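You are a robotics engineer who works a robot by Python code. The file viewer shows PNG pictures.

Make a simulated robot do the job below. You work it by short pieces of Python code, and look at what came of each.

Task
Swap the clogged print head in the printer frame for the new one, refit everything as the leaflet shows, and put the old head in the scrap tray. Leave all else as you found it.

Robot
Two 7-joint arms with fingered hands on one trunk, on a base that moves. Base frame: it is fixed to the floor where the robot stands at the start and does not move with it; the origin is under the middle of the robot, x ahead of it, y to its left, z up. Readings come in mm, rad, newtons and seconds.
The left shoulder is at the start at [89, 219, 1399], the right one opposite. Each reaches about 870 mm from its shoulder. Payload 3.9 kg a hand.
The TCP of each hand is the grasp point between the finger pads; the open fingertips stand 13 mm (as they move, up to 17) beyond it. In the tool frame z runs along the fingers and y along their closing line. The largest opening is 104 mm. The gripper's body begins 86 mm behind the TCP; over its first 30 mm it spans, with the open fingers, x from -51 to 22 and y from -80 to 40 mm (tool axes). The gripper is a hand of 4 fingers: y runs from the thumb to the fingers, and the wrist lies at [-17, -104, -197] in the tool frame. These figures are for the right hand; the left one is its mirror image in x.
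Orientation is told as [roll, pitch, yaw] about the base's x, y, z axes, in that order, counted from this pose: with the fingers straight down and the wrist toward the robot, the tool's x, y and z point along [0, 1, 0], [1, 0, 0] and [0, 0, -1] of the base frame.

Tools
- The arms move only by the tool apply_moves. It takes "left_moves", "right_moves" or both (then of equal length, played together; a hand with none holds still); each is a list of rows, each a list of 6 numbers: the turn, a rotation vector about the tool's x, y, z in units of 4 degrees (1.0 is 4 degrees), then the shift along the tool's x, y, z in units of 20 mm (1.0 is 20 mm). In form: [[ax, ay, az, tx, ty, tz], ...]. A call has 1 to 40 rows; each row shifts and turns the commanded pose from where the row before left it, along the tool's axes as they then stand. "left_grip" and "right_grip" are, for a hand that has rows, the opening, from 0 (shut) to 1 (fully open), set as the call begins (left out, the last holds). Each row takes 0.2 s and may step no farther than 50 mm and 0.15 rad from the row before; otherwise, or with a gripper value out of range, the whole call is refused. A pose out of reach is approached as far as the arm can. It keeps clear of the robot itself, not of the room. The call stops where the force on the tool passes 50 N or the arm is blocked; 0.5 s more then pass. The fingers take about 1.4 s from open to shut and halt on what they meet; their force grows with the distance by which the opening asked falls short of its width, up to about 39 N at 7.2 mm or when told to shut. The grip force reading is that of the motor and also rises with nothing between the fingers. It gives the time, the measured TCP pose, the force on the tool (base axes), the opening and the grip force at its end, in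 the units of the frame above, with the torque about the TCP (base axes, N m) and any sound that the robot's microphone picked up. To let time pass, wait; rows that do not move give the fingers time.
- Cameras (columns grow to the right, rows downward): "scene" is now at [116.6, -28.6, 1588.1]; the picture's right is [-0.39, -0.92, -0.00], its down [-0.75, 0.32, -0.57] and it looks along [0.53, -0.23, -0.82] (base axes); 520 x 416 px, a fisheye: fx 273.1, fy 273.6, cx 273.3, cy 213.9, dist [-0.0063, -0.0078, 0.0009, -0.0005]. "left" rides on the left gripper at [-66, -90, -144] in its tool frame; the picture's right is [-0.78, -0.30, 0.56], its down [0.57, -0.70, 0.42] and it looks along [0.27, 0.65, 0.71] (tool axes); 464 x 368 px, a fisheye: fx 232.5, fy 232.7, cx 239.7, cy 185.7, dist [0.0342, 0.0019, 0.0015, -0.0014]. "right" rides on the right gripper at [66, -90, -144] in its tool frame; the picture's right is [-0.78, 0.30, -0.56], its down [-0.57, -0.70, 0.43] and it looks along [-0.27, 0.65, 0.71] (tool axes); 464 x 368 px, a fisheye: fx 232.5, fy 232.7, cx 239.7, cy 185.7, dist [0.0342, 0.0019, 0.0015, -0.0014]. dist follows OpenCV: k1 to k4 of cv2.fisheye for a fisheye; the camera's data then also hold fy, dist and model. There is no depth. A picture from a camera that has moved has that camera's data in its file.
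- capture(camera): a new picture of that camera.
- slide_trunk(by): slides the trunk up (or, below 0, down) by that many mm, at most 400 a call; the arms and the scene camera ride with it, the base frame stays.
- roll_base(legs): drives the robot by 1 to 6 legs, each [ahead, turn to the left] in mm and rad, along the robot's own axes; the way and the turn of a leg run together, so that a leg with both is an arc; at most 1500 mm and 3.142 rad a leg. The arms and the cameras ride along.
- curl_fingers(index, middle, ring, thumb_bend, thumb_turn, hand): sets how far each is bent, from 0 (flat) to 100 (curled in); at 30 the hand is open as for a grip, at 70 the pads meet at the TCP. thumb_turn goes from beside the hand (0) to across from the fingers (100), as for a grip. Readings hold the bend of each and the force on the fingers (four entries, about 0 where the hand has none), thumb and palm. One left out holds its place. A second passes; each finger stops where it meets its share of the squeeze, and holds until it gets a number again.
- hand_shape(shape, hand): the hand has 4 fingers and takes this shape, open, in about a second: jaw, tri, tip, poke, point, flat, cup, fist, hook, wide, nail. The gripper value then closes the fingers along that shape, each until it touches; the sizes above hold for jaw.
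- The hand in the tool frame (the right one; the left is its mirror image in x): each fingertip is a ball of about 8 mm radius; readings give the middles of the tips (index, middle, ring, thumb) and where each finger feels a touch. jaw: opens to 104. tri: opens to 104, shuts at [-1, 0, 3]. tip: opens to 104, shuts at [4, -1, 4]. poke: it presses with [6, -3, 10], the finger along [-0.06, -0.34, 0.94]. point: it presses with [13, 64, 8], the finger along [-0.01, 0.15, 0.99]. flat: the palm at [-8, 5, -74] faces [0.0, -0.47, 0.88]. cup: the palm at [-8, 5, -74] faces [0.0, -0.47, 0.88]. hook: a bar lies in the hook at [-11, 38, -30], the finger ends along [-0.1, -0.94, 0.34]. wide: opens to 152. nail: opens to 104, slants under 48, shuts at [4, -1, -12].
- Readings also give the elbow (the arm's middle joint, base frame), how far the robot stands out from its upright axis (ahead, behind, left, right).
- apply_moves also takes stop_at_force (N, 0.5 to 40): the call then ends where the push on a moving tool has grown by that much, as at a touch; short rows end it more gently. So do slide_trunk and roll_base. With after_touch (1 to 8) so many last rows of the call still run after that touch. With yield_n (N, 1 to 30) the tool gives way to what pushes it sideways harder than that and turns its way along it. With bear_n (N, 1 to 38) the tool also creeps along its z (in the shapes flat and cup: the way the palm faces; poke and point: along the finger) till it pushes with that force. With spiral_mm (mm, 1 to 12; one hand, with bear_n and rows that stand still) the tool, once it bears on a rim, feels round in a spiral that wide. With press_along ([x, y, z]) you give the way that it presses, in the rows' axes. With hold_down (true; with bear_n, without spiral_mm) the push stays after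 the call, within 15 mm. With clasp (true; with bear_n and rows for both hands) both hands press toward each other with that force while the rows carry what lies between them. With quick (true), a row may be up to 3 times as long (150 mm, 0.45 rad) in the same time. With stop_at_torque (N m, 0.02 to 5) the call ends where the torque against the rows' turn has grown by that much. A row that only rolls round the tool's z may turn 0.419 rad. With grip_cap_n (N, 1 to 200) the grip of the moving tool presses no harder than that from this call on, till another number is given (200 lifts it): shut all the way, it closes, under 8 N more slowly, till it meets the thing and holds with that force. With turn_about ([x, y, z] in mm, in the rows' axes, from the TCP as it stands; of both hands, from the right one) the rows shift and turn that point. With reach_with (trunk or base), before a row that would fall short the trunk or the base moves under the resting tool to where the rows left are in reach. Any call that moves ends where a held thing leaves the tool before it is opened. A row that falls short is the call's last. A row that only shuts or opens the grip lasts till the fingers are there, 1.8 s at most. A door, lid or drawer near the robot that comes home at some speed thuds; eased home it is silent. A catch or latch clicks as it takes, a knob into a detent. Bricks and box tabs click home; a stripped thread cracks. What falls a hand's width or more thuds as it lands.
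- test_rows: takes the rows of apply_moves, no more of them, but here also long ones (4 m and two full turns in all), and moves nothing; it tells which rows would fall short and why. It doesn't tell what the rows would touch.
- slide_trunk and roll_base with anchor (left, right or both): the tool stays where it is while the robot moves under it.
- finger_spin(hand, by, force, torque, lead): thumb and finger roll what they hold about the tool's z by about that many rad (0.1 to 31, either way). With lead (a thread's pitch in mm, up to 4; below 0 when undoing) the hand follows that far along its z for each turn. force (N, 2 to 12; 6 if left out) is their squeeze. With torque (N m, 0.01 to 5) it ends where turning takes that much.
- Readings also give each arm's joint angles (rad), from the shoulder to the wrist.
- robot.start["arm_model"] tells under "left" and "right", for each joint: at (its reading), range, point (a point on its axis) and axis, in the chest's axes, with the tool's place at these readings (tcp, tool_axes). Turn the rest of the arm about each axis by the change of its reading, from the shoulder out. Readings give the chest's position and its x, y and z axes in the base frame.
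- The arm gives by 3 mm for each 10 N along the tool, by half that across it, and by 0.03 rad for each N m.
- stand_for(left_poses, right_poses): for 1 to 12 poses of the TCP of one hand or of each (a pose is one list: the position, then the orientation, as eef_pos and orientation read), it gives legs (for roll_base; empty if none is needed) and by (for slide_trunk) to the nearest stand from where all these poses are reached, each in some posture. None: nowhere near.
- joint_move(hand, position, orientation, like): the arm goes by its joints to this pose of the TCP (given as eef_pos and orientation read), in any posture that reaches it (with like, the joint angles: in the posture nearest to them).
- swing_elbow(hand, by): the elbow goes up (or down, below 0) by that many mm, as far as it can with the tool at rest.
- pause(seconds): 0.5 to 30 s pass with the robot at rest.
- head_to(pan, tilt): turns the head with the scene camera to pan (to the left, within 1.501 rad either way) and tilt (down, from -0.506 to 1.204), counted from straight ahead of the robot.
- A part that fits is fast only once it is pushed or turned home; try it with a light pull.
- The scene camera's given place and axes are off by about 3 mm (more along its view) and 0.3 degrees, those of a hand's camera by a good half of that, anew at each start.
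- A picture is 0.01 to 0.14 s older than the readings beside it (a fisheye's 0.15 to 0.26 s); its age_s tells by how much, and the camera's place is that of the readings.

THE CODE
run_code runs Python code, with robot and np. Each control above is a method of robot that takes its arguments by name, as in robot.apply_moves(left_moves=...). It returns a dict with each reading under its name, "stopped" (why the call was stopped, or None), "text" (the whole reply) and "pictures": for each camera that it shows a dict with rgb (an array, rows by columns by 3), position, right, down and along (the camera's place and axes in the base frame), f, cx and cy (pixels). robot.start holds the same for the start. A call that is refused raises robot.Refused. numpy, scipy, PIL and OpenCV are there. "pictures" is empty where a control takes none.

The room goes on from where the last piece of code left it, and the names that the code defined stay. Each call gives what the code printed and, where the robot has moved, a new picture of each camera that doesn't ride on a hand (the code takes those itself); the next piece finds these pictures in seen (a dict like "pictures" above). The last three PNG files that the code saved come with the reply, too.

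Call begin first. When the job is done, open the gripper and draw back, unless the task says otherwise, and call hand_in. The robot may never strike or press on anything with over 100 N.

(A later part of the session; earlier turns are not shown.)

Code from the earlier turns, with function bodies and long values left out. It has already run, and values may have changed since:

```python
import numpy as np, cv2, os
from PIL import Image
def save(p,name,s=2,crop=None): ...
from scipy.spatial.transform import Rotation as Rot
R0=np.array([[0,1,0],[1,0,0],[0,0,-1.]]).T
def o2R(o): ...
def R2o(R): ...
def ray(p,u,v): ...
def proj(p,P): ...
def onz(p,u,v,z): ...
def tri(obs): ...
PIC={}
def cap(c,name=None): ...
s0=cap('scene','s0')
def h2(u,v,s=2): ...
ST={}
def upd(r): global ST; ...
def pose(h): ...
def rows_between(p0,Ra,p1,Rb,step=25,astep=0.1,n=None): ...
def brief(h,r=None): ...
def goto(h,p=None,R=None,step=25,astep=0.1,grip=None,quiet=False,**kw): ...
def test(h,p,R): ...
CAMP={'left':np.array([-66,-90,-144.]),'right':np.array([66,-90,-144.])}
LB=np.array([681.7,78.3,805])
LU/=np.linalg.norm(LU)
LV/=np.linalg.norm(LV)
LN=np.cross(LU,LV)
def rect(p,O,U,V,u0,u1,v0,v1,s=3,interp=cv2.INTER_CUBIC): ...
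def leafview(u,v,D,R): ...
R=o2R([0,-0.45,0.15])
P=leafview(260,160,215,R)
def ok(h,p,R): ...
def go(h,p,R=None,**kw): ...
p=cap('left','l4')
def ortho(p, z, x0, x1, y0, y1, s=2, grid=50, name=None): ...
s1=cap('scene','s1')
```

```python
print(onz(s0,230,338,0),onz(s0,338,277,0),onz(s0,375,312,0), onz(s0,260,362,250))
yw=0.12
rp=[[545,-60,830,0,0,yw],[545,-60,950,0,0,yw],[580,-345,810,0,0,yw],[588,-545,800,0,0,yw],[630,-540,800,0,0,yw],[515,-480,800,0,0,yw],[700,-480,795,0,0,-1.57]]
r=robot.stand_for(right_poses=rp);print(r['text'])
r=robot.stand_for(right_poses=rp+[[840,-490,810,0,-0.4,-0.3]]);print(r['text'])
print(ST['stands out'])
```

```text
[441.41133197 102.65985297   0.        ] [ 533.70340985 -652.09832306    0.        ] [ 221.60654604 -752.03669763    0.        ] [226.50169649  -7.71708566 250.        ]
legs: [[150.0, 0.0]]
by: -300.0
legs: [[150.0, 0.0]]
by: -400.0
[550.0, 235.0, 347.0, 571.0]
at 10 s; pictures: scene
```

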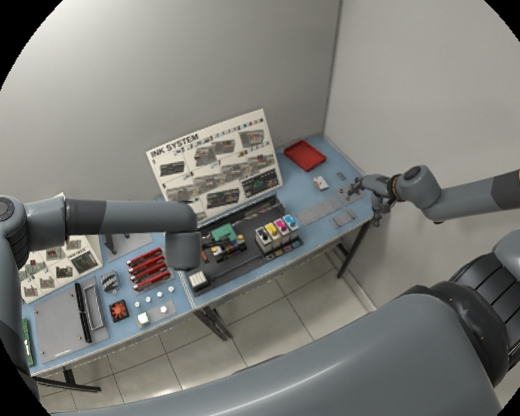

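```python
from scipy.optimize import least_squares
AM=robot.start['arm_model']
def fk(h,q,all=False):
    m=AM[h];R=np.eye(3);t=np.zeros(3);pts=[]
    for i in range(7):
        a=np.array(m['axis'][i]);a=a/np.linalg.norm(a);pt=np.array(m['point'][i])
        pts.append(R@pt+t)
        Ri=Rot.from_rotvec(a*(q[i]-m['at'][i])).as_matrix()
        t=t+R@(pt-Ri@pt);R=R@Ri
    p=R@np.array(m['tcp'])+t;Rt=R@np.array(m['tool_axes']).T
    return (p,Rt,np.array(pts)) if all else (p,Rt)
def chest(): return np.array(ST['chest position']),np.array(ST['chest axes']).T
cp,cR=chest()
for h in('left','right'):
    p,Rt=fk(h,ST[h+'_joint angles']);print(cp+cR@p,R2o(cR@Rt),ST[h+'_eef_pos'],ST[h+'_orientation'])
def ik(h,P,R,cp,cR=np.eye(3),q0=None,w=0.02):
    rg=np.array(AM[h]['range']);mid=rg.mean(1);half=(rg[:,1]-rg[:,0])/2
    Pl=cR.T@(np.array(P,float)-cp);Rl=cR.T@R
    if q0 is None:q0=np.array(ST[h+'_joint angles'])
    def f(q):
        p,Rt=fk(h,q)
        return np.r_[(p-Pl)/100,Rot.from_matrix(Rl.T@Rt).as_rotvec(),w*((q-mid)/half)**3]
    s=least_squares(f,np.clip(q0,rg[:,0]+1e-3,rg[:,1]-1e-3),bounds=(rg[:,0],rg[:,1]))
    q=s.x;p,Rt,pts=fk(h,q,True)
    return q,np.linalg.norm(p-Pl),np.minimum(q-rg[:,0],rg[:,1]-q),cp+pts@cR.T
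for cpp in ([120,0,1200],[120,0,1130],[150,0,1170]):
    print(cpp)
    for x in rp+[[840,-490,810,0,-0.4,-0.3],[700,-480,795,0,0,1.57]]:
        q,e,mg,pts=ik('right',x[:3],o2R(x[3:]),np.array(cpp,float))
        print('  ',x,q.round(2),round(e,1),mg.min().round(2),mg.argmin()+1,pts[3].round())
```

```text
[507.32042652  31.71595954 930.10332824] [ 0.0046754  -0.00359791  0.10312717] [506.7, 30.6, 930.3] [0.004, -0.003, 0.101]
[ 418.11320266 -438.84720307 1003.97450902] [1.90868579e-05 1.12157302e-03 1.55908743e-03] [418.7, -439.7, 1004.1] [-0.002, 0.001, 0.002]
[120, 0, 1200]
   [545, -60, 830, 0, 0, 0.12] [-0.1   0.29 -0.78  2.19 -0.26 -1.41  0.67] 0.0 0.32 4 [ 181. -286.  917.]
   [545, -60, 950, 0, 0, 0.12] [ 0.02  0.02 -0.69  2.35 -0.32 -1.79  0.43] 0.0 0.16 4 [ 220. -209.  911.]
   [580, -345, 810, 0, 0, 0.12] [ 0.12  1.64 -0.92  2.14  0.28 -0.47  1.3 ] 0.0 0.38 4 [ 221. -512. 1198.]
   [588, -545, 800, 0, 0, 0.12] [ 0.34  1.72 -1.26  1.55  0.06  0.19  1.55] 0.0 0.85 2 [ 230. -511. 1223.]
   [630, -540, 800, 0, 0, 0.12] [-0.11  1.16 -0.11  1.58  1.25 -0.73 -0.15] 0.0 0.93 4 [ 196. -488. 1081.]
   [515, -480, 800, 0, 0, 0.12] [-0.76  1.7  -0.18  1.84 -0.14  0.01  1.63] 0.0 0.39 1 [ 160. -510. 1233.]
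   [700, -480, 795, 0, 0, -1.57] [ 0.76  1.11 -1.18  1.42  0.78 -1.46  2.2 ] 0.0 0.54 6 [ 363. -448. 1117.]
   [840, -490, 810, 0, -0.4, -0.3] [ 0.41  0.69 -0.33  1.04  0.1  -0.42  0.81] 0.0 1.0 4 [ 333. -389. 1005.]
   [700, -480, 795, 0, 0, 1.57] [ 1.05  0.87 -2.57  0.26  0.46  1.44  0.71] 4.1 0.0 3 [ 414. -399. 1112.]
[120, 0, 1130]
   [545, -60, 830, 0, 0, 0.12] [-0.06  0.13 -0.72  2.3  -0.29 -1.62  0.51] 0.0 0.21 4 [ 194. -240.  840.]
   [545, -60, 950, 0, 0, 0.12] [ 2.27  1.35 -2.57  2.22 -0.64  0.16  3.  ] 10.4 0.0 3 [ 342. -420. 1313.]
   [580, -345, 810, 0, 0, 0.12] [-0.12  1.83 -0.55  2.28  0.52 -0.47  1.23] 0.0 0.23 4 [ 210. -507. 1188.]
   [588, -545, 800, 0, 0, 0.12] [ 0.25  1.89 -1.09  1.62 -0.17  0.28  1.85] 0.0 0.68 2 [ 214. -505. 1199.]
   [630, -540, 800, 0, 0, 0.12] [-0.17  1.18  0.09  1.7   1.25 -0.9  -0.11] 0.0 0.81 4 [ 185. -492. 1021.]
   [515, -480, 800, 0, 0, 0.12] [ 1.1   2.13 -2.05  2.1   0.22  0.01  1.31] 0.0 0.41 4 [ 159. -490. 1234.]
   [700, -480, 795, 0, 0, -1.57] [ 1.    1.28 -1.39  1.58  0.97 -1.49  2.24] 0.0 0.52 6 [ 365. -463. 1114.]
   [840, -490, 810, 0, -0.4, -0.3] [ 0.4   0.82 -0.33  1.26  0.24 -0.59  0.77] 0.0 1.22 2 [ 323. -418.  957.]
   [700, -480, 795, 0, 0, 1.57] [ 1.16  0.93 -2.57  0.27  0.39  1.59  0.78] 0.9 0.0 3 [ 422. -405. 1074.]
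[150, 0, 1170]
   [545, -60, 830, 0, 0, 0.12] [-0.22  0.18 -0.79  2.3  -0.37 -1.48  0.54] 0.0 0.21 4 [ 174. -253.  884.]
   [545, -60, 950, 0, 0, 0.12] [ 2.11  1.4  -2.57  2.3  -0.73 -0.01  3.  ] 10.7 0.0 3 [ 376. -436. 1325.]
   [580, -345, 810, 0, 0, 0.12] [-0.03  1.82 -0.81  2.25  0.16 -0.41  1.5 ] 0.0 0.26 4 [ 239. -508. 1221.]
   [588, -545, 800, 0, 0, 0.12] [ 0.09  1.87 -1.04  1.74  0.36  0.16  1.29] 0.0 0.69 2 [ 239. -506. 1234.]
   [630, -540, 800, 0, 0, 0.12] [-0.07  1.7  -0.53  1.75  1.6  -0.31  0.  ] 0.0 0.76 4 [ 240. -512. 1191.]
   [515, -480, 800, 0, 0, 0.12] [ 1.56  2.15 -2.57  2.1   0.45 -0.03  0.96] 1.3 0.0 3 [ 175. -494. 1250.]
   [700, -480, 795, 0, 0, -1.57] [ 0.8   1.28 -1.25  1.64  0.85 -1.48  2.28] 0.0 0.52 6 [ 373. -472. 1126.]
   [840, -490, 810, 0, -0.4, -0.3] [ 0.28  0.76 -0.27  1.29  0.14 -0.54  0.79] 0.0 1.16 2 [ 325. -411.  973.]
   [700, -480, 795, 0, 0, 1.57] [ 0.98  1.02 -1.77  0.36 -0.32  1.52  0.83] 0.1 0.33 4 [ 430. -422. 1098.]
at 10 s; pictures: none, as the robot has not moved
```

```python
go('left',[500,60,1080])
go('right',[430,-400,1130],o2R([0,0,0.12]))
r=upd(robot.slide_trunk(by=-150));print(r['stopped']);brief('left');brief('right')
r=upd(robot.roll_base(legs=[[100,0]]));print(r['text'])
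r=upd(robot.head_to(pan=-0.45,tilt=0.8))
```

```text
left t 11.4 pos [502.7, 61.6, 1079.8] ori [0.005, -0.005, 0.104] F [-0.2, 0.2, -0.3] T [0.04, -0.03, 0.0] gap 0.1 gf 0.1 stopped None
right t 13.2 pos [429.6, -399.6, 1129.2] ori [0.002, 0.004, 0.119] F [-0.2, 0.5, -0.6] T [-0.03, -0.01, 0.0] gap 103.7 gf 0.0 stopped None
None
left t 15.5 pos [502.3, 61.1, 929.9] ori [0.005, -0.004, 0.104] F [-0.4, -1.1, 0.6] T [-0.04, -0.03, -0.01] gap 0.1 gf 0.0 stopped None
right t 15.5 pos [429.2, -397.5, 981.2] ori [0.003, 0.003, 0.119] F [0.0, 0.0, -1.0] T [0.0, 0.01, -0.04] gap 103.7 gf 0.1 stopped None
time_s: 17.2
left_eef_pos: [603.1, 61.9, 929.7]
left_orientation: [0.005, -0.004, 0.104]
left_force: [-0.6, 0.0, 0.4]
left_wrist_torque: [-0.03, -0.02, 0.03]
left_finger_gap: 0.1
left_gripper_force: 0.0
left_shape: fist
left_bend: [99.0, 100.0, 100.0, 85.0, 84.0]
left_finger forces: [0.0, 0.0, 0.0, 0.1, 0.1, 0.0]
left_fingertips: [[-8.4, -5.4, -56.2], [11.6, -7.5, -56.1], [30.4, -9.7, -61.4], [-20.6, 16.1, -18.6]]
left_joint angles: [1.735, 0.881, -1.873, 1.962, -2.197, 1.072, -1.33]
left_elbow: [444.2, 337.6, 1335.3]
right_eef_pos: [528.7, -398.2, 981.0]
right_orientation: [0.003, 0.003, 0.119]
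right_force: [-0.2, 0.4, 0.1]
right_wrist_torque: [0.01, -0.01, -0.02]
right_finger_gap: 103.7
right_gripper_force: 0.0
right_shape: jaw
right_bend: [30.0, 30.0, 30.0, 30.0, 98.0]
right_finger forces: [0.1, 0.1, 0.0, 0.0, 0.0, 0.1]
right_fingertips: [[12.0, 58.7, 3.2], [-11.2, 60.3, 4.2], [-35.3, 60.1, -0.2], [-0.5, -60.3, 1.5]]
right_joint angles: [0.262, 2.243, -0.984, 2.136, -0.677, 0.112, 2.574]
right_elbow: [170.4, -464.4, 1400.3]
trunk travel left (down, up): [-692.0, 248.0]
robot x, y, heading: [97.7, 1.3, -0.003]
stands out: [545.0, 235.0, 409.0, 549.0]
chest position: [99.6, 0.4, 1238.0]
chest axes: [[1.0, 0.0, 0.0009], [0.0, 1.0, 0.0001], [-0.0009, -0.0001, 1.0]]
head pan, tilt: [-0.405, 0.958]
at 18 s; pictures: scene
```

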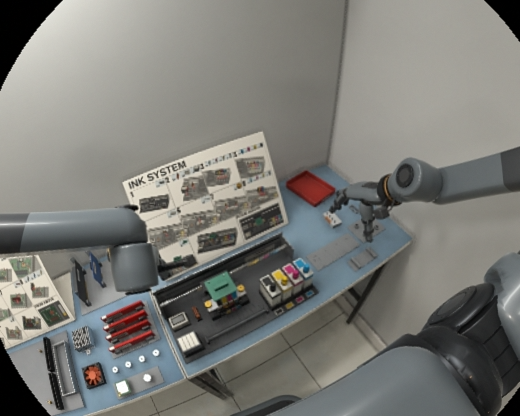

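```python
upd(robot.hand_shape(shape='fist',hand='right'))
go('right',[600,-560,900],o2R([0,0,0.12]))
p=cap('right','r1'); save(p,'a.png',3)
print(ST['right_joint angles'],ST['right_elbow'],ST['stands out'])
go('right',[400,-560,960],o2R([0,0,0.12]))
print(ST['right_joint angles'],ST['right_elbow'],ST['stands out'])
go('left',[590,20,1000],o2R([0,0,0.0]))
print(test('left',[570,-330,960],o2R([0,0,-0.9])))
```

```text
right t 22.1 pos [599.3, -559.9, 900.8] ori [0.005, -0.002, 0.125] F [0.4, -0.3, 0.2] T [-0.01, -0.01, -0.05] gap 0.1 gf 0.0 stopped None
[0.414, 1.761, -1.18, 1.428, -0.36, 0.375, 1.997] [212.1, -506.8, 1276.2] [546.0, 235.0, 409.0, 674.0]
right t 24.5 pos [403.0, -560.3, 958.9] ori [-0.007, 0.001, 0.113] F [0.0, 0.6, -0.9] T [-0.05, 0.05, 0.01] gap 0.1 gf 0.1 stopped None
[0.538, 2.407, -1.695, 2.133, 0.649, 0.363, 0.909] [116.8, -445.2, 1419.4] [546.0, 235.0, 409.0, 636.0]
left t 25.8 pos [590.5, 18.4, 997.8] ori [0.002, -0.002, -0.002] F [-0.4, -0.7, -0.6] T [0.0, 0.02, 0.03] gap 0.1 gf 0.1 stopped None
every row is in reach
left fingertips at the last pose, as now bent (base frame): [[560.0, -330.0, 1018.0], [574.0, -317.0, 1018.0], [588.0, -303.0, 1024.0], [563.0, -355.0, 981.0]]
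at 26 s; pictures: scene, a.png
```

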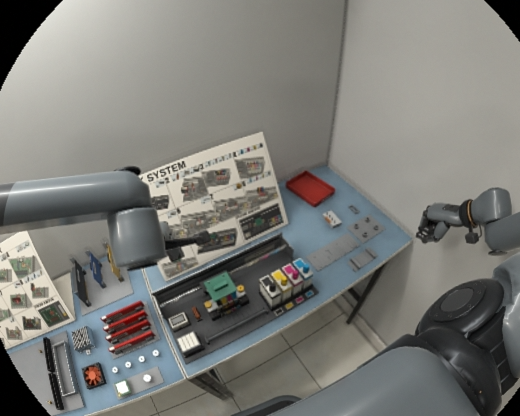

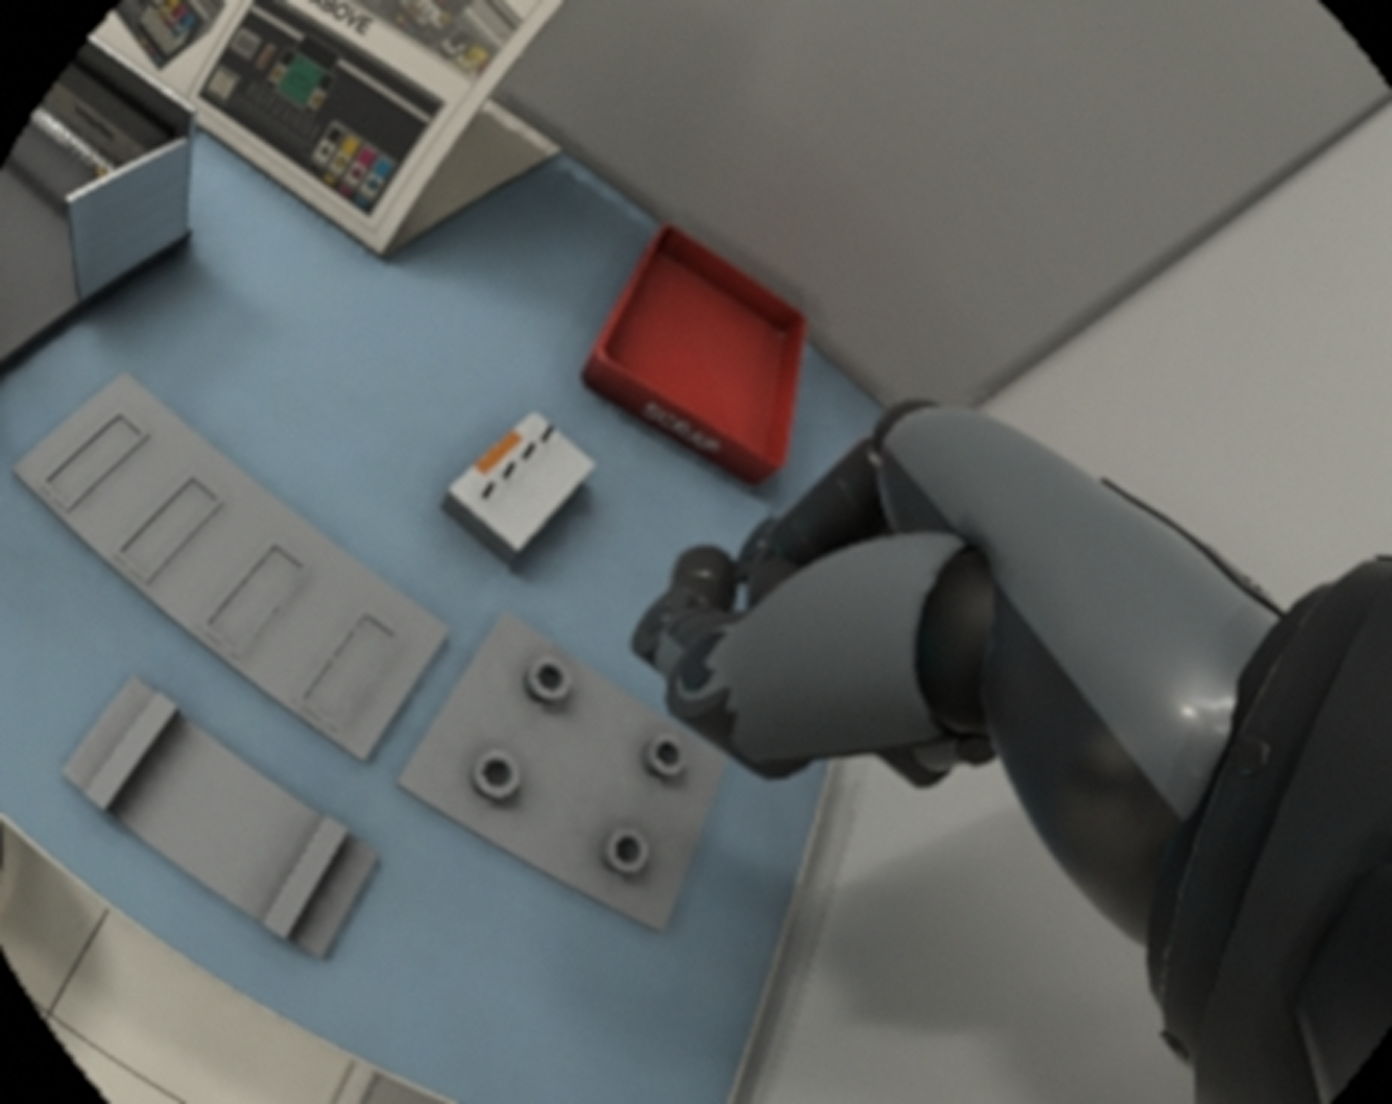

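```python
go('right',[400,-520,960],o2R([0,0,0.12]))
go('left',[570,-330,960],o2R([0,0,-0.9]))
p=cap('left','l5'); save(p,'a.png',3)
print(ST['left_joint angles'],ST['left_elbow'],ST['chest position'])
```

```text
right t 26.6 pos [395.9, -520.0, 961.3] ori [0.001, -0.003, 0.12] F [0.1, -0.3, 0.3] T [0.03, -0.02, -0.01] gap 0.1 gf 0.1 stopped None
left t 30.1 pos [570.3, -328.3, 961.6] ori [-0.003, 0.001, -0.9] F [1.2, -0.5, -0.1] T [-0.04, -0.01, 0.0] gap 0.1 gf 0.0 stopped None
[1.684, -0.051, -1.552, 0.929, -1.714, 0.745, -2.592] [450.6, 86.0, 1254.2] [101.2, -0.0, 1239.4]
at 30 s; pictures: scene, a.png
```

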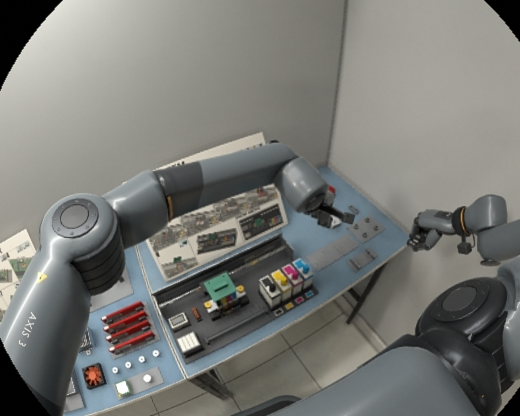

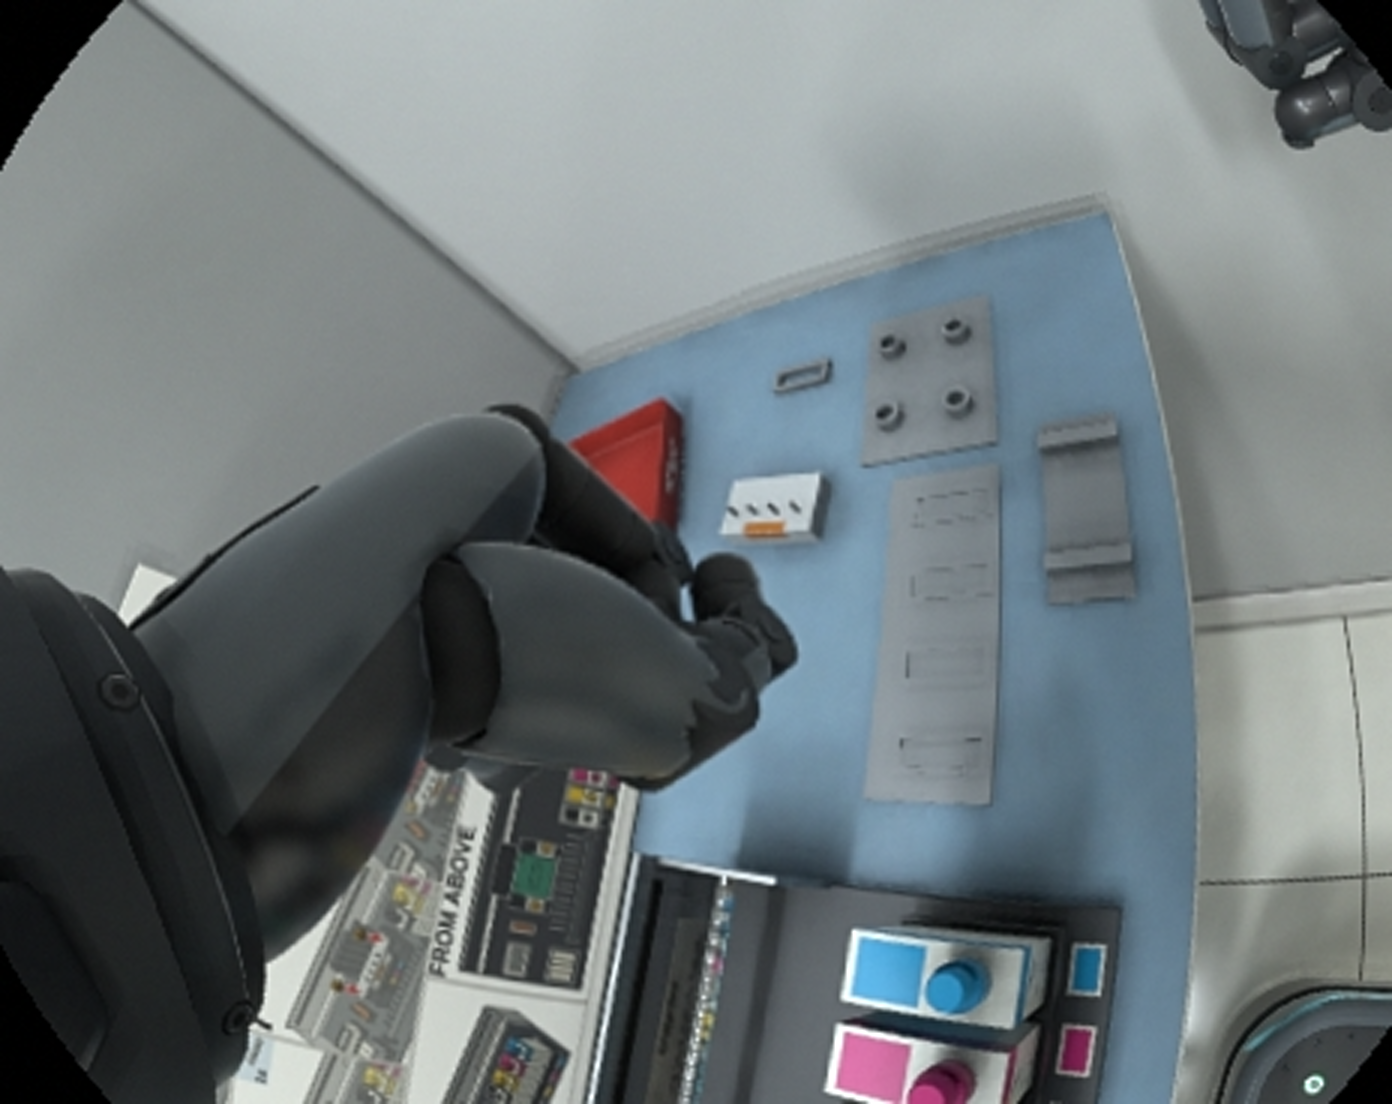

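```python
YW=0.12
def Rz(a): return Rot.from_rotvec([0,0,a]).as_matrix()
BO=np.array([544,-60,0.])
def B(x,y,z): return BO+Rz(YW)@np.array([x,y,z],float)
def toB(P): return (np.asarray(P,float)-BO)@Rz(YW)
print('tank',toB(onz(PIC['l5'],955/3,990/3,890)),'wall',toB(onz(PIC['l5'],650/3,857/3,865)),toB(onz(PIC['l5'],1120/3,907/3,795)),toB([732,-335,803]),toB([682,78,803]))
# obstacle boxes in bench frame: x0,x1,y0,y1,z1
BOX={'table':(-130,420,-700,900,792),'frame':(-95,115,-235,160,800),'back':(45,115,-235,160,868),'tanks':(-65,15,-230,-90,895),
 'carr':(-30,90,-58,58,903),'left':(-90,30,75,160,835),'other':(-130,400,160,900,850)}
def clearance(pts,rad,skip=()):
    pb=toB(pts);out={}
    for k,(x0,x1,y0,y1,z1) in BOX.items():
        if k in skip: continue
        d=np.stack([np.maximum(np.maximum(x0-pb[:,0],pb[:,0]-x1),0),np.maximum(np.maximum(y0-pb[:,1],pb[:,1]-y1),0),np.maximum(pb[:,2]-z1,0)],1)
        out[k]=(np.linalg.norm(d,axis=1)-rad).min()
    q=pts-LB;u=q@LU;v=q@LV;n=q@LN
    d=np.sqrt(np.maximum(np.maximum(-10-u,u-430),0)**2+np.maximum(v-310,0)**2+np.maximum(n,0)**2)
    out['leaf']=(d-rad).min()
    out['wall']=(pb[:,1]+625-rad).min()
    k=min(out,key=out.get);return k,round(float(out[k]))
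def handpts(h,P,R,shape='fist'):
    sx=1 if h=='right' else -1
    ext={'fist':(-51,29,-52,42,-10),'jaw':(-51,25,-69,75,12)}[shape]
    pts=[[sx*x,y,z] for x in np.linspace(ext[0],ext[1],3) for y in np.linspace(ext[2],ext[3],3) for z in np.linspace(-129,ext[4],5)]
    rad=[0]*len(pts)
    pts+=[[-17*sx,-104,-197],[66*sx,-90,-144],[-17*sx,-55,-135]];rad+=[62,28,50]
    return P+np.array(pts)@R.T,np.array(rad,float)
CAMAX={'left':np.array([[-0.7764,-0.2954,0.5567],[0.5719,-0.7015,0.4253],[0.2649,0.6486,0.7136]]),
       'right':np.array([[-0.7764,0.2954,-0.5567],[-0.5719,-0.7015,0.4253],[-0.2649,0.6486,0.7136]])}
def lookpose(h,T,az,el,D,off=28,up=0,roll=0):
    sx=1 if h=='left' else -1
    a=CAMAX[h];o=np.radians(off)*sx;u=np.radians(up)
    dt=(a[2]*np.cos(o)+a[0]*np.sin(o))*np.cos(u)-a[1]*np.sin(u);dt/=np.linalg.norm(dt)
    d0=R0@dt; az0=np.arctan2(d0[1],d0[0]);el0=np.arcsin(-d0[2])
    az=np.radians(az)+YW;el=np.radians(el)
    d=np.array([np.cos(az)*np.cos(el),np.sin(az)*np.cos(el),-np.sin(el)])
    R=Rot.from_rotvec(d*np.radians(roll)).as_matrix()@Rz(az)@Rot.from_rotvec([0,el-el0,0]).as_matrix()@Rz(-az0)@R0
    C=np.asarray(T,float)-d*D
    return C-R@CAMP[h],R
def plan(h,P,R,shape='fist'):
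    cp,cR=chest();q,e,mg,pts=ik(h,P,R,cp,cR)
    print(P.round(),R2o(R).round(2),clearance(*handpts(h,P,R,shape)),'ik',round(e,1),q.round(2),'mg',mg.min().round(2),mg.argmin()+1,'elb',pts[3].round())
T=B(0,0,855)
for az,el,D in[(0,75,215),(0,45,200),(0,20,190),(-40,30,190),(-70,35,200),(35,35,220),(-20,10,190)]:
    P,R=lookpose('left',T,az,el,D);print(az,el,end=' ');plan('left',P,R)
```

```text
tank [ -53.39174263 -195.08961432  890.        ] wall [  89.71169899 -223.13021444  865.        ] [ -94.59644646 -220.51383917  795.        ] [ 153.72716654 -295.52826983  803.        ] [153.52787635 120.48730714 803.        ]
0 75 [514.  26. 908.] [0.06 0.2  0.42] ('carr', 14) ik 0.0 [ 1.72  0.69 -1.84  1.94 -1.92  1.27 -1.05] mg 0.57 4 elb [ 468.  286. 1318.]
0 45 [501.  25. 880.] [-0.09 -0.3   0.43] ('carr', 3) ik 0.0 [ 1.98  0.11 -2.13  2.   -2.13  1.44 -0.23] mg 0.43 3 elb [ 452.  111. 1337.]
0 20 [502.  25. 861.] [-0.26 -0.71  0.51] ('left', 0) ik 0.0 [ 1.78 -0.23 -2.28  1.77 -2.23  1.87  0.02] mg 0.13 6 elb [ 428.   49. 1243.]
-40 30 [568.  31. 866.] [-0.19 -0.55 -0.23] ('back', 0) ik 0.5 [-0.3   0.37 -0.37  2.07 -2.86  0.44 -3.  ] mg 0.0 5 elb [106. 315. 971.]
-70 35 [607.  13. 874.] [-0.15 -0.47 -0.77] ('back', 0) ik 0.0 [ 0.81  1.06 -1.27  1.81 -2.43  0.1  -2.51] mg 0.43 5 elb [ 358.  437. 1155.]
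35 35 [445. -29. 886.] [-0.15 -0.47  1.06] ('carr', 28) ik 0.0 [ 1.92 -0.26 -2.04  1.47 -1.55  1.78 -0.06] mg 0.14 2 elb [ 412.   28. 1278.]
-20 10 [533.  34. 855.] [-0.37 -0.87  0.24] ('other', -6) ik 0.0 [ 1.67 -0.23 -2.51  1.82 -2.66  1.98  0.09] mg 0.03 6 elb [ 433.   62. 1214.]
at 30 s; pictures: none, as the robot has not moved
```

```python
def pathclear(h,P,R,shape='fist',skip=()):
    p0,Ra=pose(h);rv=Rot.from_matrix(Ra.T@R).as_rotvec();w=('',999)
    for s in np.linspace(0,1,12):
        c=clearance(*handpts(h,p0+(np.asarray(P)-p0)*s,Ra@Rot.from_rotvec(rv*s).as_matrix(),shape),skip)
        if c[1]<w[1]:w=c
    return w
def sgo(h,P,R=None,shape='fist',minc=12,skip=(),**kw):
    if R is None:R=pose(h)[1]
    c=pathclear(h,P,R,shape,skip)
    if c[1]<minc: raise RuntimeError('tight %s'%(c,))
    return go(h,np.asarray(P,float),R,**kw)
def view(p,T,half=70,s=8,name=None,upv=(0,0,1)):
    # pinhole-like view centred on T, upright; half = half width in mm at T
    T=np.asarray(T,float);d=T-p['position'];D=np.linalg.norm(d);d/=D
    upv=np.array(upv,float)
    if abs(d@upv)>0.93: upv=Rz(YW)@[1,0,0]
    r=np.cross(d,upv);r/=np.linalg.norm(r);u=np.cross(r,d)
    hw,hh=(half,half*0.75) if np.isscalar(half) else half
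    im=rect(p,T,r,u,-hw,hw,-hh,hh,s,cv2.INTER_LANCZOS4)
    V=dict(p=p,T=T,r=r,u=u,hw=hw,hh=hh,s=s,im=im)
    if name: Image.fromarray(im).save(name)
    return V
def v2px(V,c,r_):
    return proj(V['p'],V['T']+V['r']*(c/V['s']-V['hw'])+V['u']*(V['hh']-r_/V['s']))
def vob(V,c,r_): return (V['p'],*v2px(V,c,r_))
def vproj(V,P):
    P=np.asarray(P,float);C=V['p']['position'];n=np.cross(V['u'],V['r']);d=P-C
    X=C+d*(((V['T']-C)@n)/(d@n))[...,None]-V['T']
    return np.stack([(X@V['r']+V['hw'])*V['s'],(V['hh']-X@V['u'])*V['s']],-1)
VW={}
sgo('left',[540,-20,1000],o2R([0,0,0.2]))
for nm,(az,el,D) in zip(['c1','c2','c3'],[(0,78,228),(0,45,222),(30,30,215)]):
    P,R=lookpose('left',T,az,el,D);sgo('left',P,R,minc=8)
    p=cap('left',nm);VW[nm]=view(p,T,75,8,nm+'.png')
```

```text
left t 33.3 pos [539.6, -20.4, 999.5] ori [0.0, 0.001, 0.195] F [-1.6, 0.5, -0.1] T [-0.03, 0.01, -0.01] gap 0.1 gf 0.1 stopped None
left t 34.5 pos [515.7, 27.3, 922.4] ori [0.071, 0.249, 0.423] F [0.0, 0.0, -0.5] T [0.0, 0.0, -0.04] gap 0.1 gf 0.0 stopped None
left t 36.0 pos [484.4, 19.9, 894.8] ori [-0.088, -0.307, 0.424] F [-0.2, 1.0, 0.7] T [0.02, -0.01, -0.02] gap 0.1 gf 0.1 stopped None
left t 37.8 pos [449.1, -16.1, 879.9] ori [-0.18, -0.543, 0.983] F [-0.6, 0.3, -0.2] T [0.01, 0.04, -0.01] gap 0.1 gf 0.0 stopped None
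at 38 s; pictures: scene, c1.png, c2.png, c3.png
```

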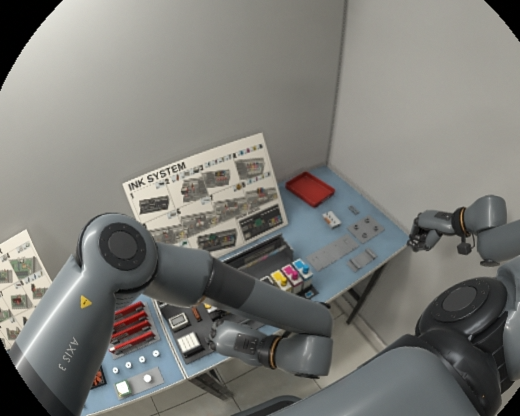

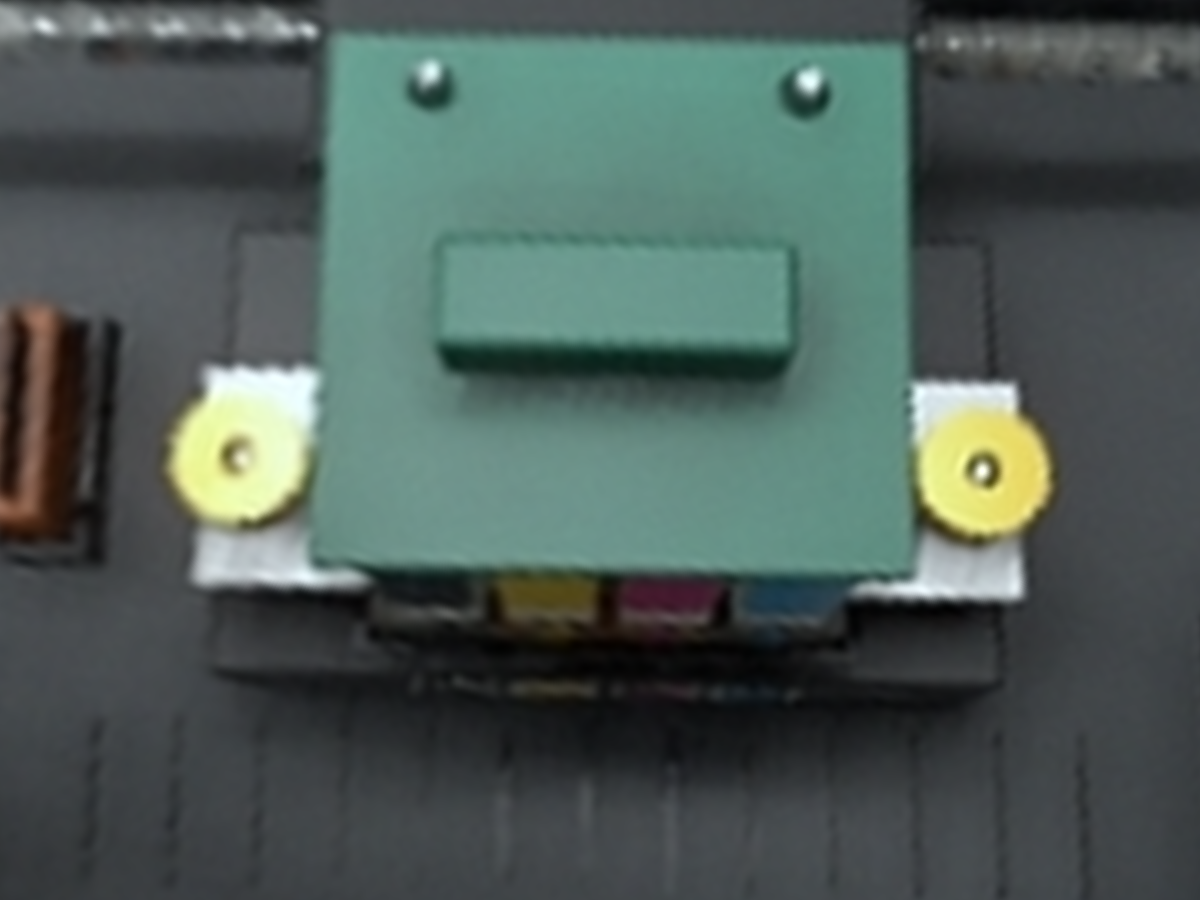

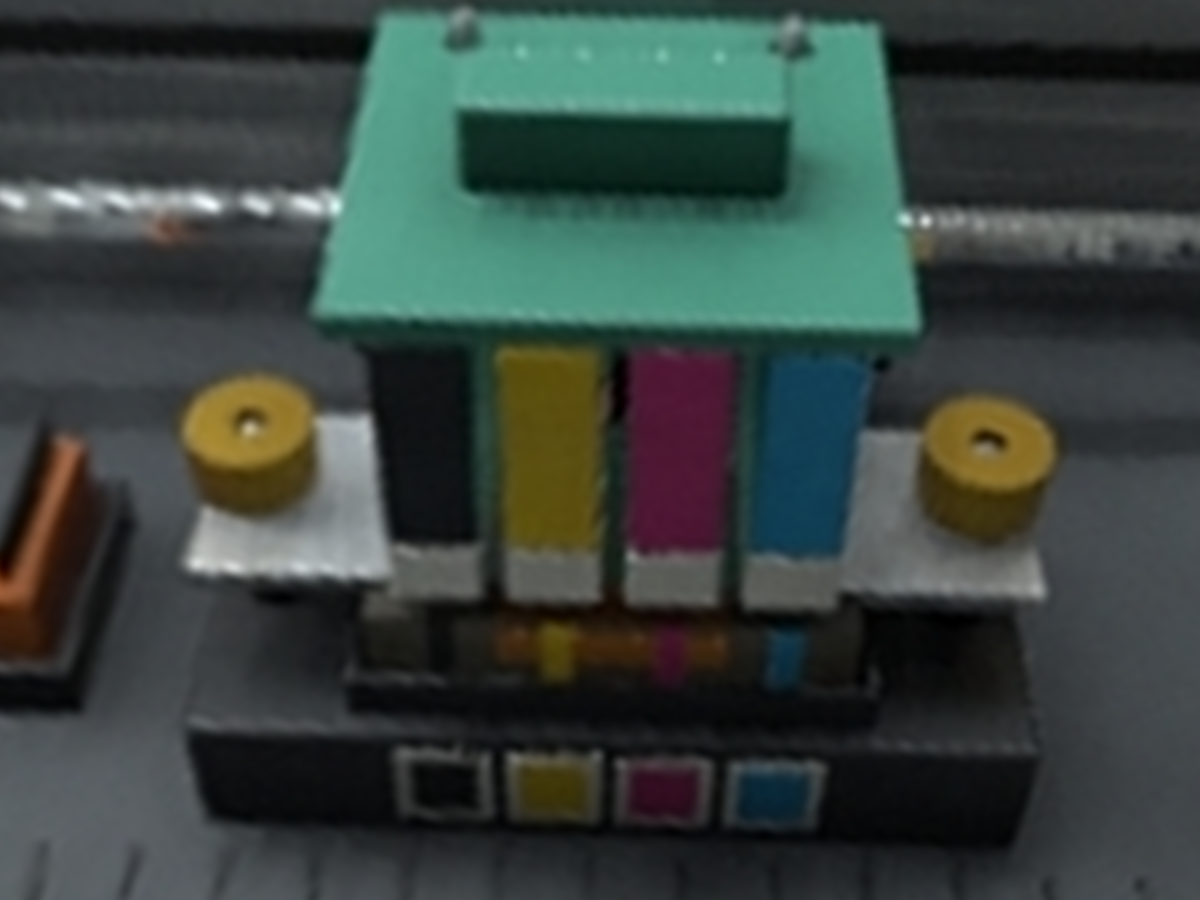

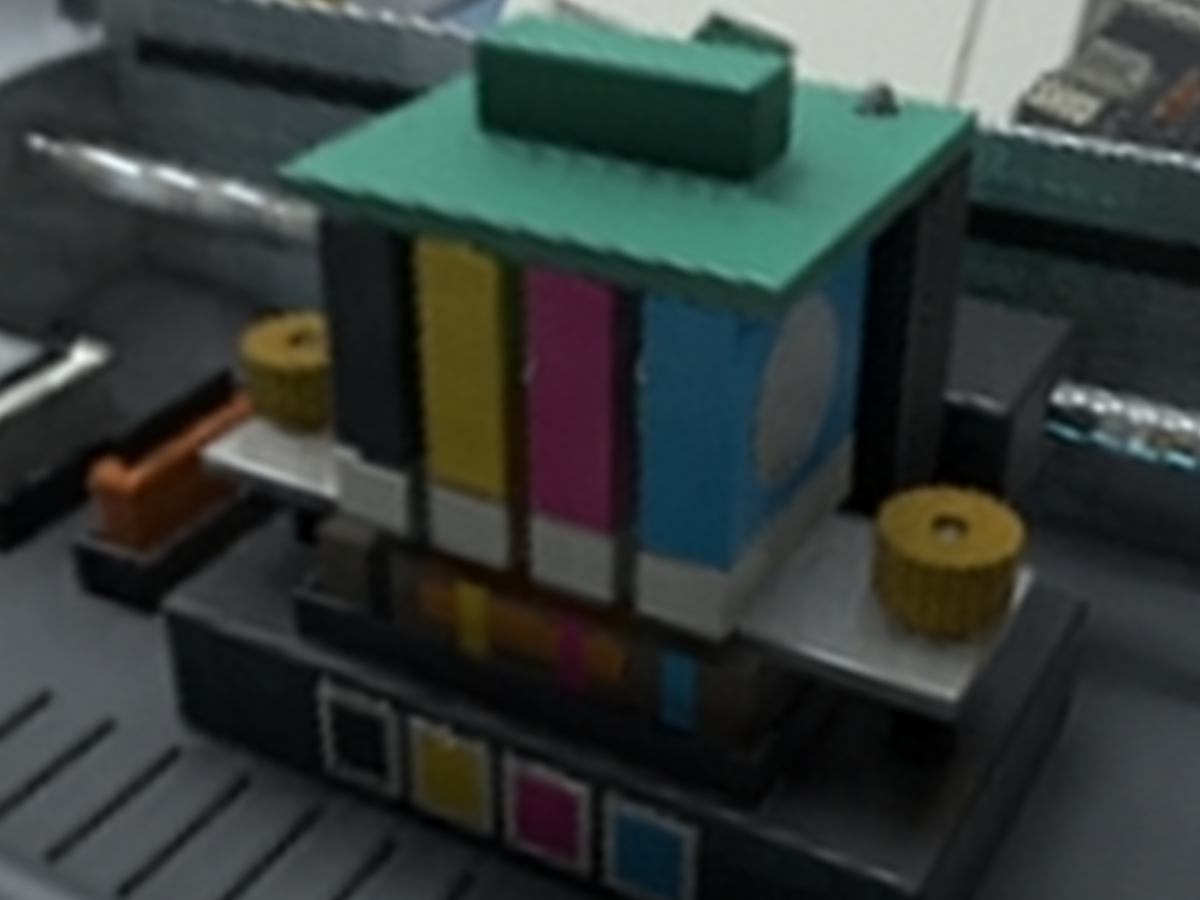

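```python
FE={'covFL':dict(c1=(311,556),c2=(315,315),c3=(280,172)),
'covFR':dict(c1=(914,568),c2=(920,330),c3=(780,290)),
'covBL':dict(c1=(333,32),c2=(381,12)),
'covBR':dict(c1=(908,42),c2=(881,22),c3=(975,113)),
'hFL':dict(c1=(441,340),c2=(458,108),c3=(477,38)),
'hFR':dict(c1=(792,347),c2=(789,116),c3=(749,91)),
'hBR':dict(c1=(792,246),c3=(792,62)),
'nutL':dict(c1=(238,457),c2=(249,421),c3=(299,338)),
'nutR':dict(c1=(984,470),c2=(988,442),c3=(950,527)),
'plFL':dict(c1=(192,583),c2=(186,570),c3=(201,455)),
'plFR':dict(c1=(1024,600),c2=(1045,594),c3=(955,703)),
'plBR':dict(c1=(1017,384),c3=(1032,568)),
'cbFL':dict(c1=(213,668),c2=(187,722),c3=(165,603)),
'cbFR':dict(c1=(1000,684),c2=(1040,748),c3=(915,890)),
'pinR':dict(c1=(807,82),c2=(794,22),c3=(878,88)),
'pinL':dict(c1=(430,76),c2=(464,12)),
'labY':dict(c2=(553,788),c3=(451,780)),
'labC':dict(c2=(774,795),c3=(647,855)),
'cyFRb':dict(c2=(836,612),c3=(722,641)),
'cyFRw':dict(c2=(840,558),c3=(727,571)),
'yeFRw':dict(c2=(600,550),c3=(504,502)),
'yeFLw':dict(c2=(504,548),c3=(428,482)),
}
for k,v in FE.items():
    P,e=tri([vob(VW[n],*c) for n,c in v.items()]);print(k,P,toB(P).round(1),e)
```

```text
covFL [521.1 -33.  892.8] [-19.5  29.5 892.8] [0.6, 0.9, 0.8]
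covFR [527.2 -94.4 892.9] [-20.8 -32.1 892.9] [0.7, 1.0, 1.0]
covBL [578.4 -27.1 894.1] [ 38.1  28.5 894.1] [0.5, 0.4]
covBR [584.2 -88.7 893.8] [ 36.5 -33.3 893.8] [0.6, 1.1, 1.5]
hFL [542.4 -44.5 905. ] [3.00e-01 1.56e+01 9.05e+02] [0.5, 0.7, 0.6]
hFR [545.8 -79.  904.8] [-5.000e-01 -1.910e+01  9.048e+02] [0.7, 1.1, 0.9]
hBR [556.3 -77.5 904.9] [ 10.1 -18.8 904.9] [0.3, 0.3]
nutL [536.4 -17.  861.3] [ -2.4  43.6 861.3] [0.5, 0.9, 0.6]
nutR [ 545.8 -106.8  860.6] [ -3.8 -46.7 860.6] [0.2, 0.4, 0.5]
plFL [522.2 -11.2 848.4] [-15.8  51.1 848.4] [0.7, 1.2, 0.7]
plFR [ 532.4 -115.2  848.9] [-18.1 -53.4 848.9] [0.2, 0.5, 0.7]
plBR [ 560.  -111.9  849.2] [  9.7 -53.4 849.2] [0.5, 0.6]
cbFL [513.  -11.3 830. ] [-24.9  52.1 830. ] [0.4, 1.1, 0.9]
cbFR [ 523.4 -117.1  830.4] [-27.3 -54.2 830.4] [0.2, 0.8, 1.0]
pinR [577.4 -78.3 896.8] [ 31.  -22.2 896.8] [0.4, 1.0, 1.0]
pinL [572.9 -38.9 898.2] [ 31.2  17.5 898.2] [0.6, 0.5]
labY [516.3 -57.5 820.2] [-27.2   5.8 820.2] [0.8, 0.8]
labC [518.4 -85.6 821.5] [-28.5 -22.4 821.5] [0.6, 0.6]
cyFRb [524.7 -90.5 850.8] [-22.8 -28.  850.8] [0.3, 0.3]
cyFRw [525.5 -90.2 859.4] [-22.  -27.8 859.4] [0.1, 0.1]
yeFRw [521.7 -62.9 860.3] [-2.250e+01 -2.000e-01  8.603e+02] [0.5, 0.5]
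yeFLw [521.5 -51.8 859.1] [-21.4  10.8 859.1] [0.6, 0.6]
at 38 s; pictures: none, as the robot has not moved
```

```python
YW=0.100;BO=np.array([541.1,-61.9,0.])
def cap(c,name=None):
    r=upd(robot.capture(camera=c)); p=r['pictures'][c]
    p['cam']=c;p['hand']={h:pose(h) for h in('left','right')};p['tips']={h:np.array(ST[h+'_fingertips']) for h in('left','right')}
    if name: PIC[name]=p
    return p
for n,p in PIC.items(): p['cam']={'l':'left','c':'left','r':'right','s':'scene'}[n[0]]
T=B(20,-20,860)
for i,(az,el,D,off,up,roll) in enumerate([(15,35,260,25,0,0),(-15,40,250,25,0,0),(-35,45,260,25,0,0),(-20,55,270,30,-10,-15),(0,60,300,15,-20,0),(10,50,280,35,10,10),(20,65,260,25,5,0),(0,35,300,15,-15,0)]):
    P,R=lookpose('left',T,az,el,D,off,up,roll)
    try:
        sgo('left',P,R,minc=12);cap('left','la%d'%i)
    except RuntimeError as e: print(i,e)
sgo('left',[470,130,1000],o2R([0,0,0.2]))
```

```text
left t 39.2 pos [461.0, -33.2, 913.7] ori [-0.101, -0.463, 0.572] F [-0.5, -0.1, -0.3] T [0.0, 0.02, 0.03] gap 0.1 gf 0.0 stopped None
left t 40.8 pos [507.6, 11.6, 915.7] ori [-0.075, -0.373, 0.043] F [0.3, 0.5, -0.7] T [0.03, 0.0, -0.02] gap 0.1 gf 0.1 stopped None
left t 42.1 pos [542.6, 25.0, 927.4] ori [-0.055, -0.284, -0.32] F [0.5, -0.3, -0.6] T [0.04, -0.03, -0.04] gap 0.1 gf 0.0 stopped None
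left t 43.8 pos [528.6, 17.8, 956.1] ori [-0.215, -0.262, 0.216] F [0.2, -0.8, 0.3] T [0.0, 0.02, 0.01] gap 0.1 gf 0.1 stopped None
left t 46.1 pos [545.8, -92.1, 990.9] ori [0.1, -0.101, -0.636] F [-0.3, 0.2, 0.6] T [0.0, -0.03, 0.0] gap 0.1 gf 0.1 stopped None
left t 49.2 pos [420.8, -2.3, 947.8] ori [0.046, -0.125, 0.731] F [-0.1, 0.7, 0.5] T [-0.01, 0.03, 0.01] gap 0.1 gf 0.0 stopped None
left t 50.3 pos [470.0, -29.0, 941.4] ori [0.033, 0.134, 0.711] F [0.1, 0.0, 1.1] T [-0.02, 0.02, -0.03] gap 0.1 gf 0.1 stopped None
left t 53.6 pos [487.0, -75.2, 967.4] ori [0.293, -0.459, -0.488] F [-0.4, -0.9, 0.0] T [0.02, 0.0, 0.03] gap 0.1 gf 0.0 stopped None
left t 55.9 pos [470.6, 130.8, 1001.1] ori [-0.001, -0.003, 0.198] F [0.6, 1.1, 0.1] T [-0.02, 0.02, 0.03] gap 0.1 gf 0.1 stopped None
at 56 s; pictures: scene
```

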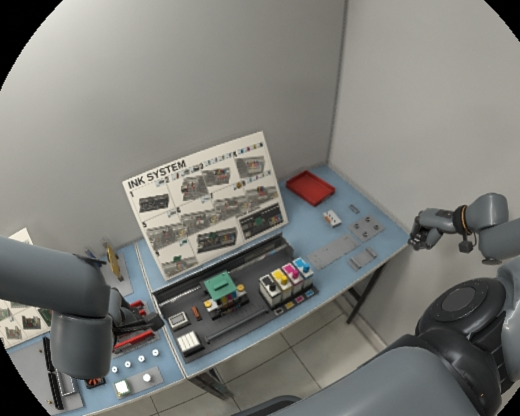

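```python
for i,(az,el,D,off,up,roll) in enumerate([(0,70,260,25,0,0),(15,45,260,25,0,0),(35,45,260,25,0,0),(-15,40,250,25,0,0),(20,55,270,30,-10,15),(0,60,300,15,-20,0),(-10,50,280,35,10,-10),(0,35,300,15,-15,0)]):
    P,R=lookpose('right',T,az,el,D,off,up,roll);plan('right',P,R)
print(ST['right_joint angles'])
```

```text
[ 537. -164.  951.] [-0.03  0.14 -0.09] ('carr', 56) ik 0.0 [ 0.36  1.07 -0.76  2.47  0.51 -1.59  1.27] mg 0.04 4 elb [ 275. -460. 1100.]
[ 527. -181.  928.] [ 0.06 -0.29  0.17] ('tanks', 27) ik 0.0 [-0.07  1.41 -0.78  2.49 -0.24 -0.82  1.5 ] mg 0.03 4 elb [ 179. -506. 1167.]
[ 564. -187.  928.] [ 0.06 -0.29  0.51] ('tanks', 25) ik 0.0 [ 0.48  1.65 -1.22  2.27 -0.34 -0.28  1.72] mg 0.24 4 elb [ 230. -509. 1247.]
[ 483. -150.  915.] [ 0.07 -0.37 -0.36] ('tanks', 30) ik 0.0 [-0.51  0.4  -0.79  2.36 -0.95 -1.18  1.2 ] mg 0.15 4 elb [  37. -308.  989.]
[ 550. -183.  955.] [ 0.21 -0.26 -0.01] ('tanks', 46) ik 0.0 [-0.08  1.36 -0.64  2.5  -0.05 -0.87  1.55] mg 0.01 4 elb [ 179. -503. 1156.]
[543. -71. 993.] [-0.1  -0.11  0.83] ('carr', 96) ik 0.1 [ 1.55  1.43 -1.96  2.51  0.4  -0.6   1.17] mg 0.0 4 elb [ 338. -461. 1316.]
[ 439. -184.  946.] [-0.05 -0.12 -0.53] ('tanks', 65) ik 0.0 [-0.58  0.05 -0.78  2.49 -0.96 -1.52  0.79] mg 0.02 4 elb [  26. -206.  981.]
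[ 488. -100.  966.] [-0.29 -0.47  0.69] ('tanks', 70) ik 3.7 [-0.17  1.23 -0.88  2.51 -0.76 -0.69  1.2 ] mg 0.0 4 elb [ 153. -488. 1117.]
[0.592, 2.478, -1.728, 2.288, 0.693, 0.283, 0.836]
at 56 s; pictures: none, as the robot has not moved
```

```python
upd(robot.slide_trunk(by=55));print(ST['chest position'])
sgo('right',[520,-330,990],o2R([0,0,0.1]))
for i,(az,el,D,off,up,roll) in enumerate([(35,45,260,25,0,0),(15,45,250,25,0,0),(20,55,270,30,-10,15),(0,75,250,25,0,0),(0,60,290,15,-20,0),(0,40,290,15,-15,0),(-5,40,250,25,0,0),(-5,50,270,35,10,-10)]):
    P,R=lookpose('right',T,az,el,D,off,up,roll)
    try:
        sgo('right',P,R,minc=12);cap('right','ra%d'%i);print(ST['right_joint angles'],ST['right_elbow'])
    except RuntimeError as e: print(i,e)
sgo('right',[520,-330,990],o2R([0,0,0.1]))
VW['ra1']=view(PIC['ra1'],B(0,0,855),75,8,'a.png');save(PIC['ra3'],'b.png',2)
```

```text
[101.6, -1.6, 1290.5]
right t 59.7 pos [517.9, -327.6, 990.6] ori [0.002, 0.0, 0.104] F [0.0, -0.6, -0.6] T [-0.01, -0.03, -0.01] gap 0.1 gf 0.0 stopped None
right t 61.7 pos [563.4, -187.2, 927.4] ori [0.06, -0.284, 0.513] F [0.4, -0.4, 0.5] T [0.02, 0.01, 0.01] gap 0.1 gf 0.1 stopped None
[0.99, 1.541, -1.831, 2.058, -0.972, -0.302, 2.424] [284.7, -494.3, 1309.8]
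right t 62.8 pos [535.9, -178.6, 921.0] ori [0.056, -0.295, 0.166] F [-0.4, -0.2, -0.2] T [0.02, 0.03, -0.04] gap 0.1 gf 0.1 stopped None
[0.969, 1.459, -1.977, 2.276, -0.583, -0.862, 2.182] [296.9, -489.0, 1289.1]
right t 63.9 pos [549.0, -183.4, 955.3] ori [0.209, -0.254, -0.017] F [-0.2, 0.0, -0.3] T [0.02, -0.02, -0.02] gap 0.1 gf 0.1 stopped None
[1.035, 1.548, -1.957, 2.353, -0.457, -0.827, 2.297] [281.9, -496.4, 1311.8]
right t 65.5 pos [548.0, -163.9, 941.8] ori [-0.048, 0.221, -0.09] F [-0.5, -0.3, -0.5] T [-0.01, -0.02, 0.02] gap 0.1 gf 0.1 stopped None
[1.421, 1.276, -1.977, 2.353, 0.661, -1.052, 1.782] [372.4, -443.7, 1337.6]
right t 68.0 pos [548.0, -70.7, 984.4] ori [-0.095, -0.109, 0.828] F [0.9, -0.3, 0.4] T [0.03, 0.03, -0.01] gap 0.1 gf 0.0 stopped None
[1.382, 1.314, -1.984, 2.368, 0.12, -0.574, 1.337] [360.1, -451.9, 1331.9]
right t 69.3 pos [504.4, -96.7, 969.6] ori [-0.241, -0.394, 0.677] F [0.1, 0.3, -0.7] T [0.05, -0.01, 0.0] gap 0.1 gf 0.0 stopped None
[0.934, 1.37, -1.909, 2.41, -0.686, -0.913, 1.712] [310.8, -481.6, 1269.8]
right t 71.6 pos [496.5, -162.2, 914.1] ori [0.071, -0.372, -0.192] F [0.0, -0.2, -0.7] T [-0.03, -0.07, 0.0] gap 0.1 gf 0.0 stopped None
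[0.653, 1.213, -1.81, 2.328, -0.555, -1.449, 2.182] [300.2, -473.7, 1202.8]
right t 73.1 pos [457.4, -194.8, 937.7] ori [-0.051, -0.124, -0.439] F [0.2, -0.6, 0.5] T [0.03, -0.02, 0.01] gap 0.1 gf 0.1 stopped None
[0.096, 1.093, -1.159, 2.51, -0.286, -1.696, 1.761] [206.3, -464.8, 1134.7]
right t 75.0 pos [519.6, -331.4, 989.1] ori [-0.001, -0.003, 0.098] F [-0.7, -0.6, 0.1] T [0.03, -0.03, -0.01] gap 0.1 gf 0.2 stopped None
at 75 s; pictures: scene, a.png, b.png
```

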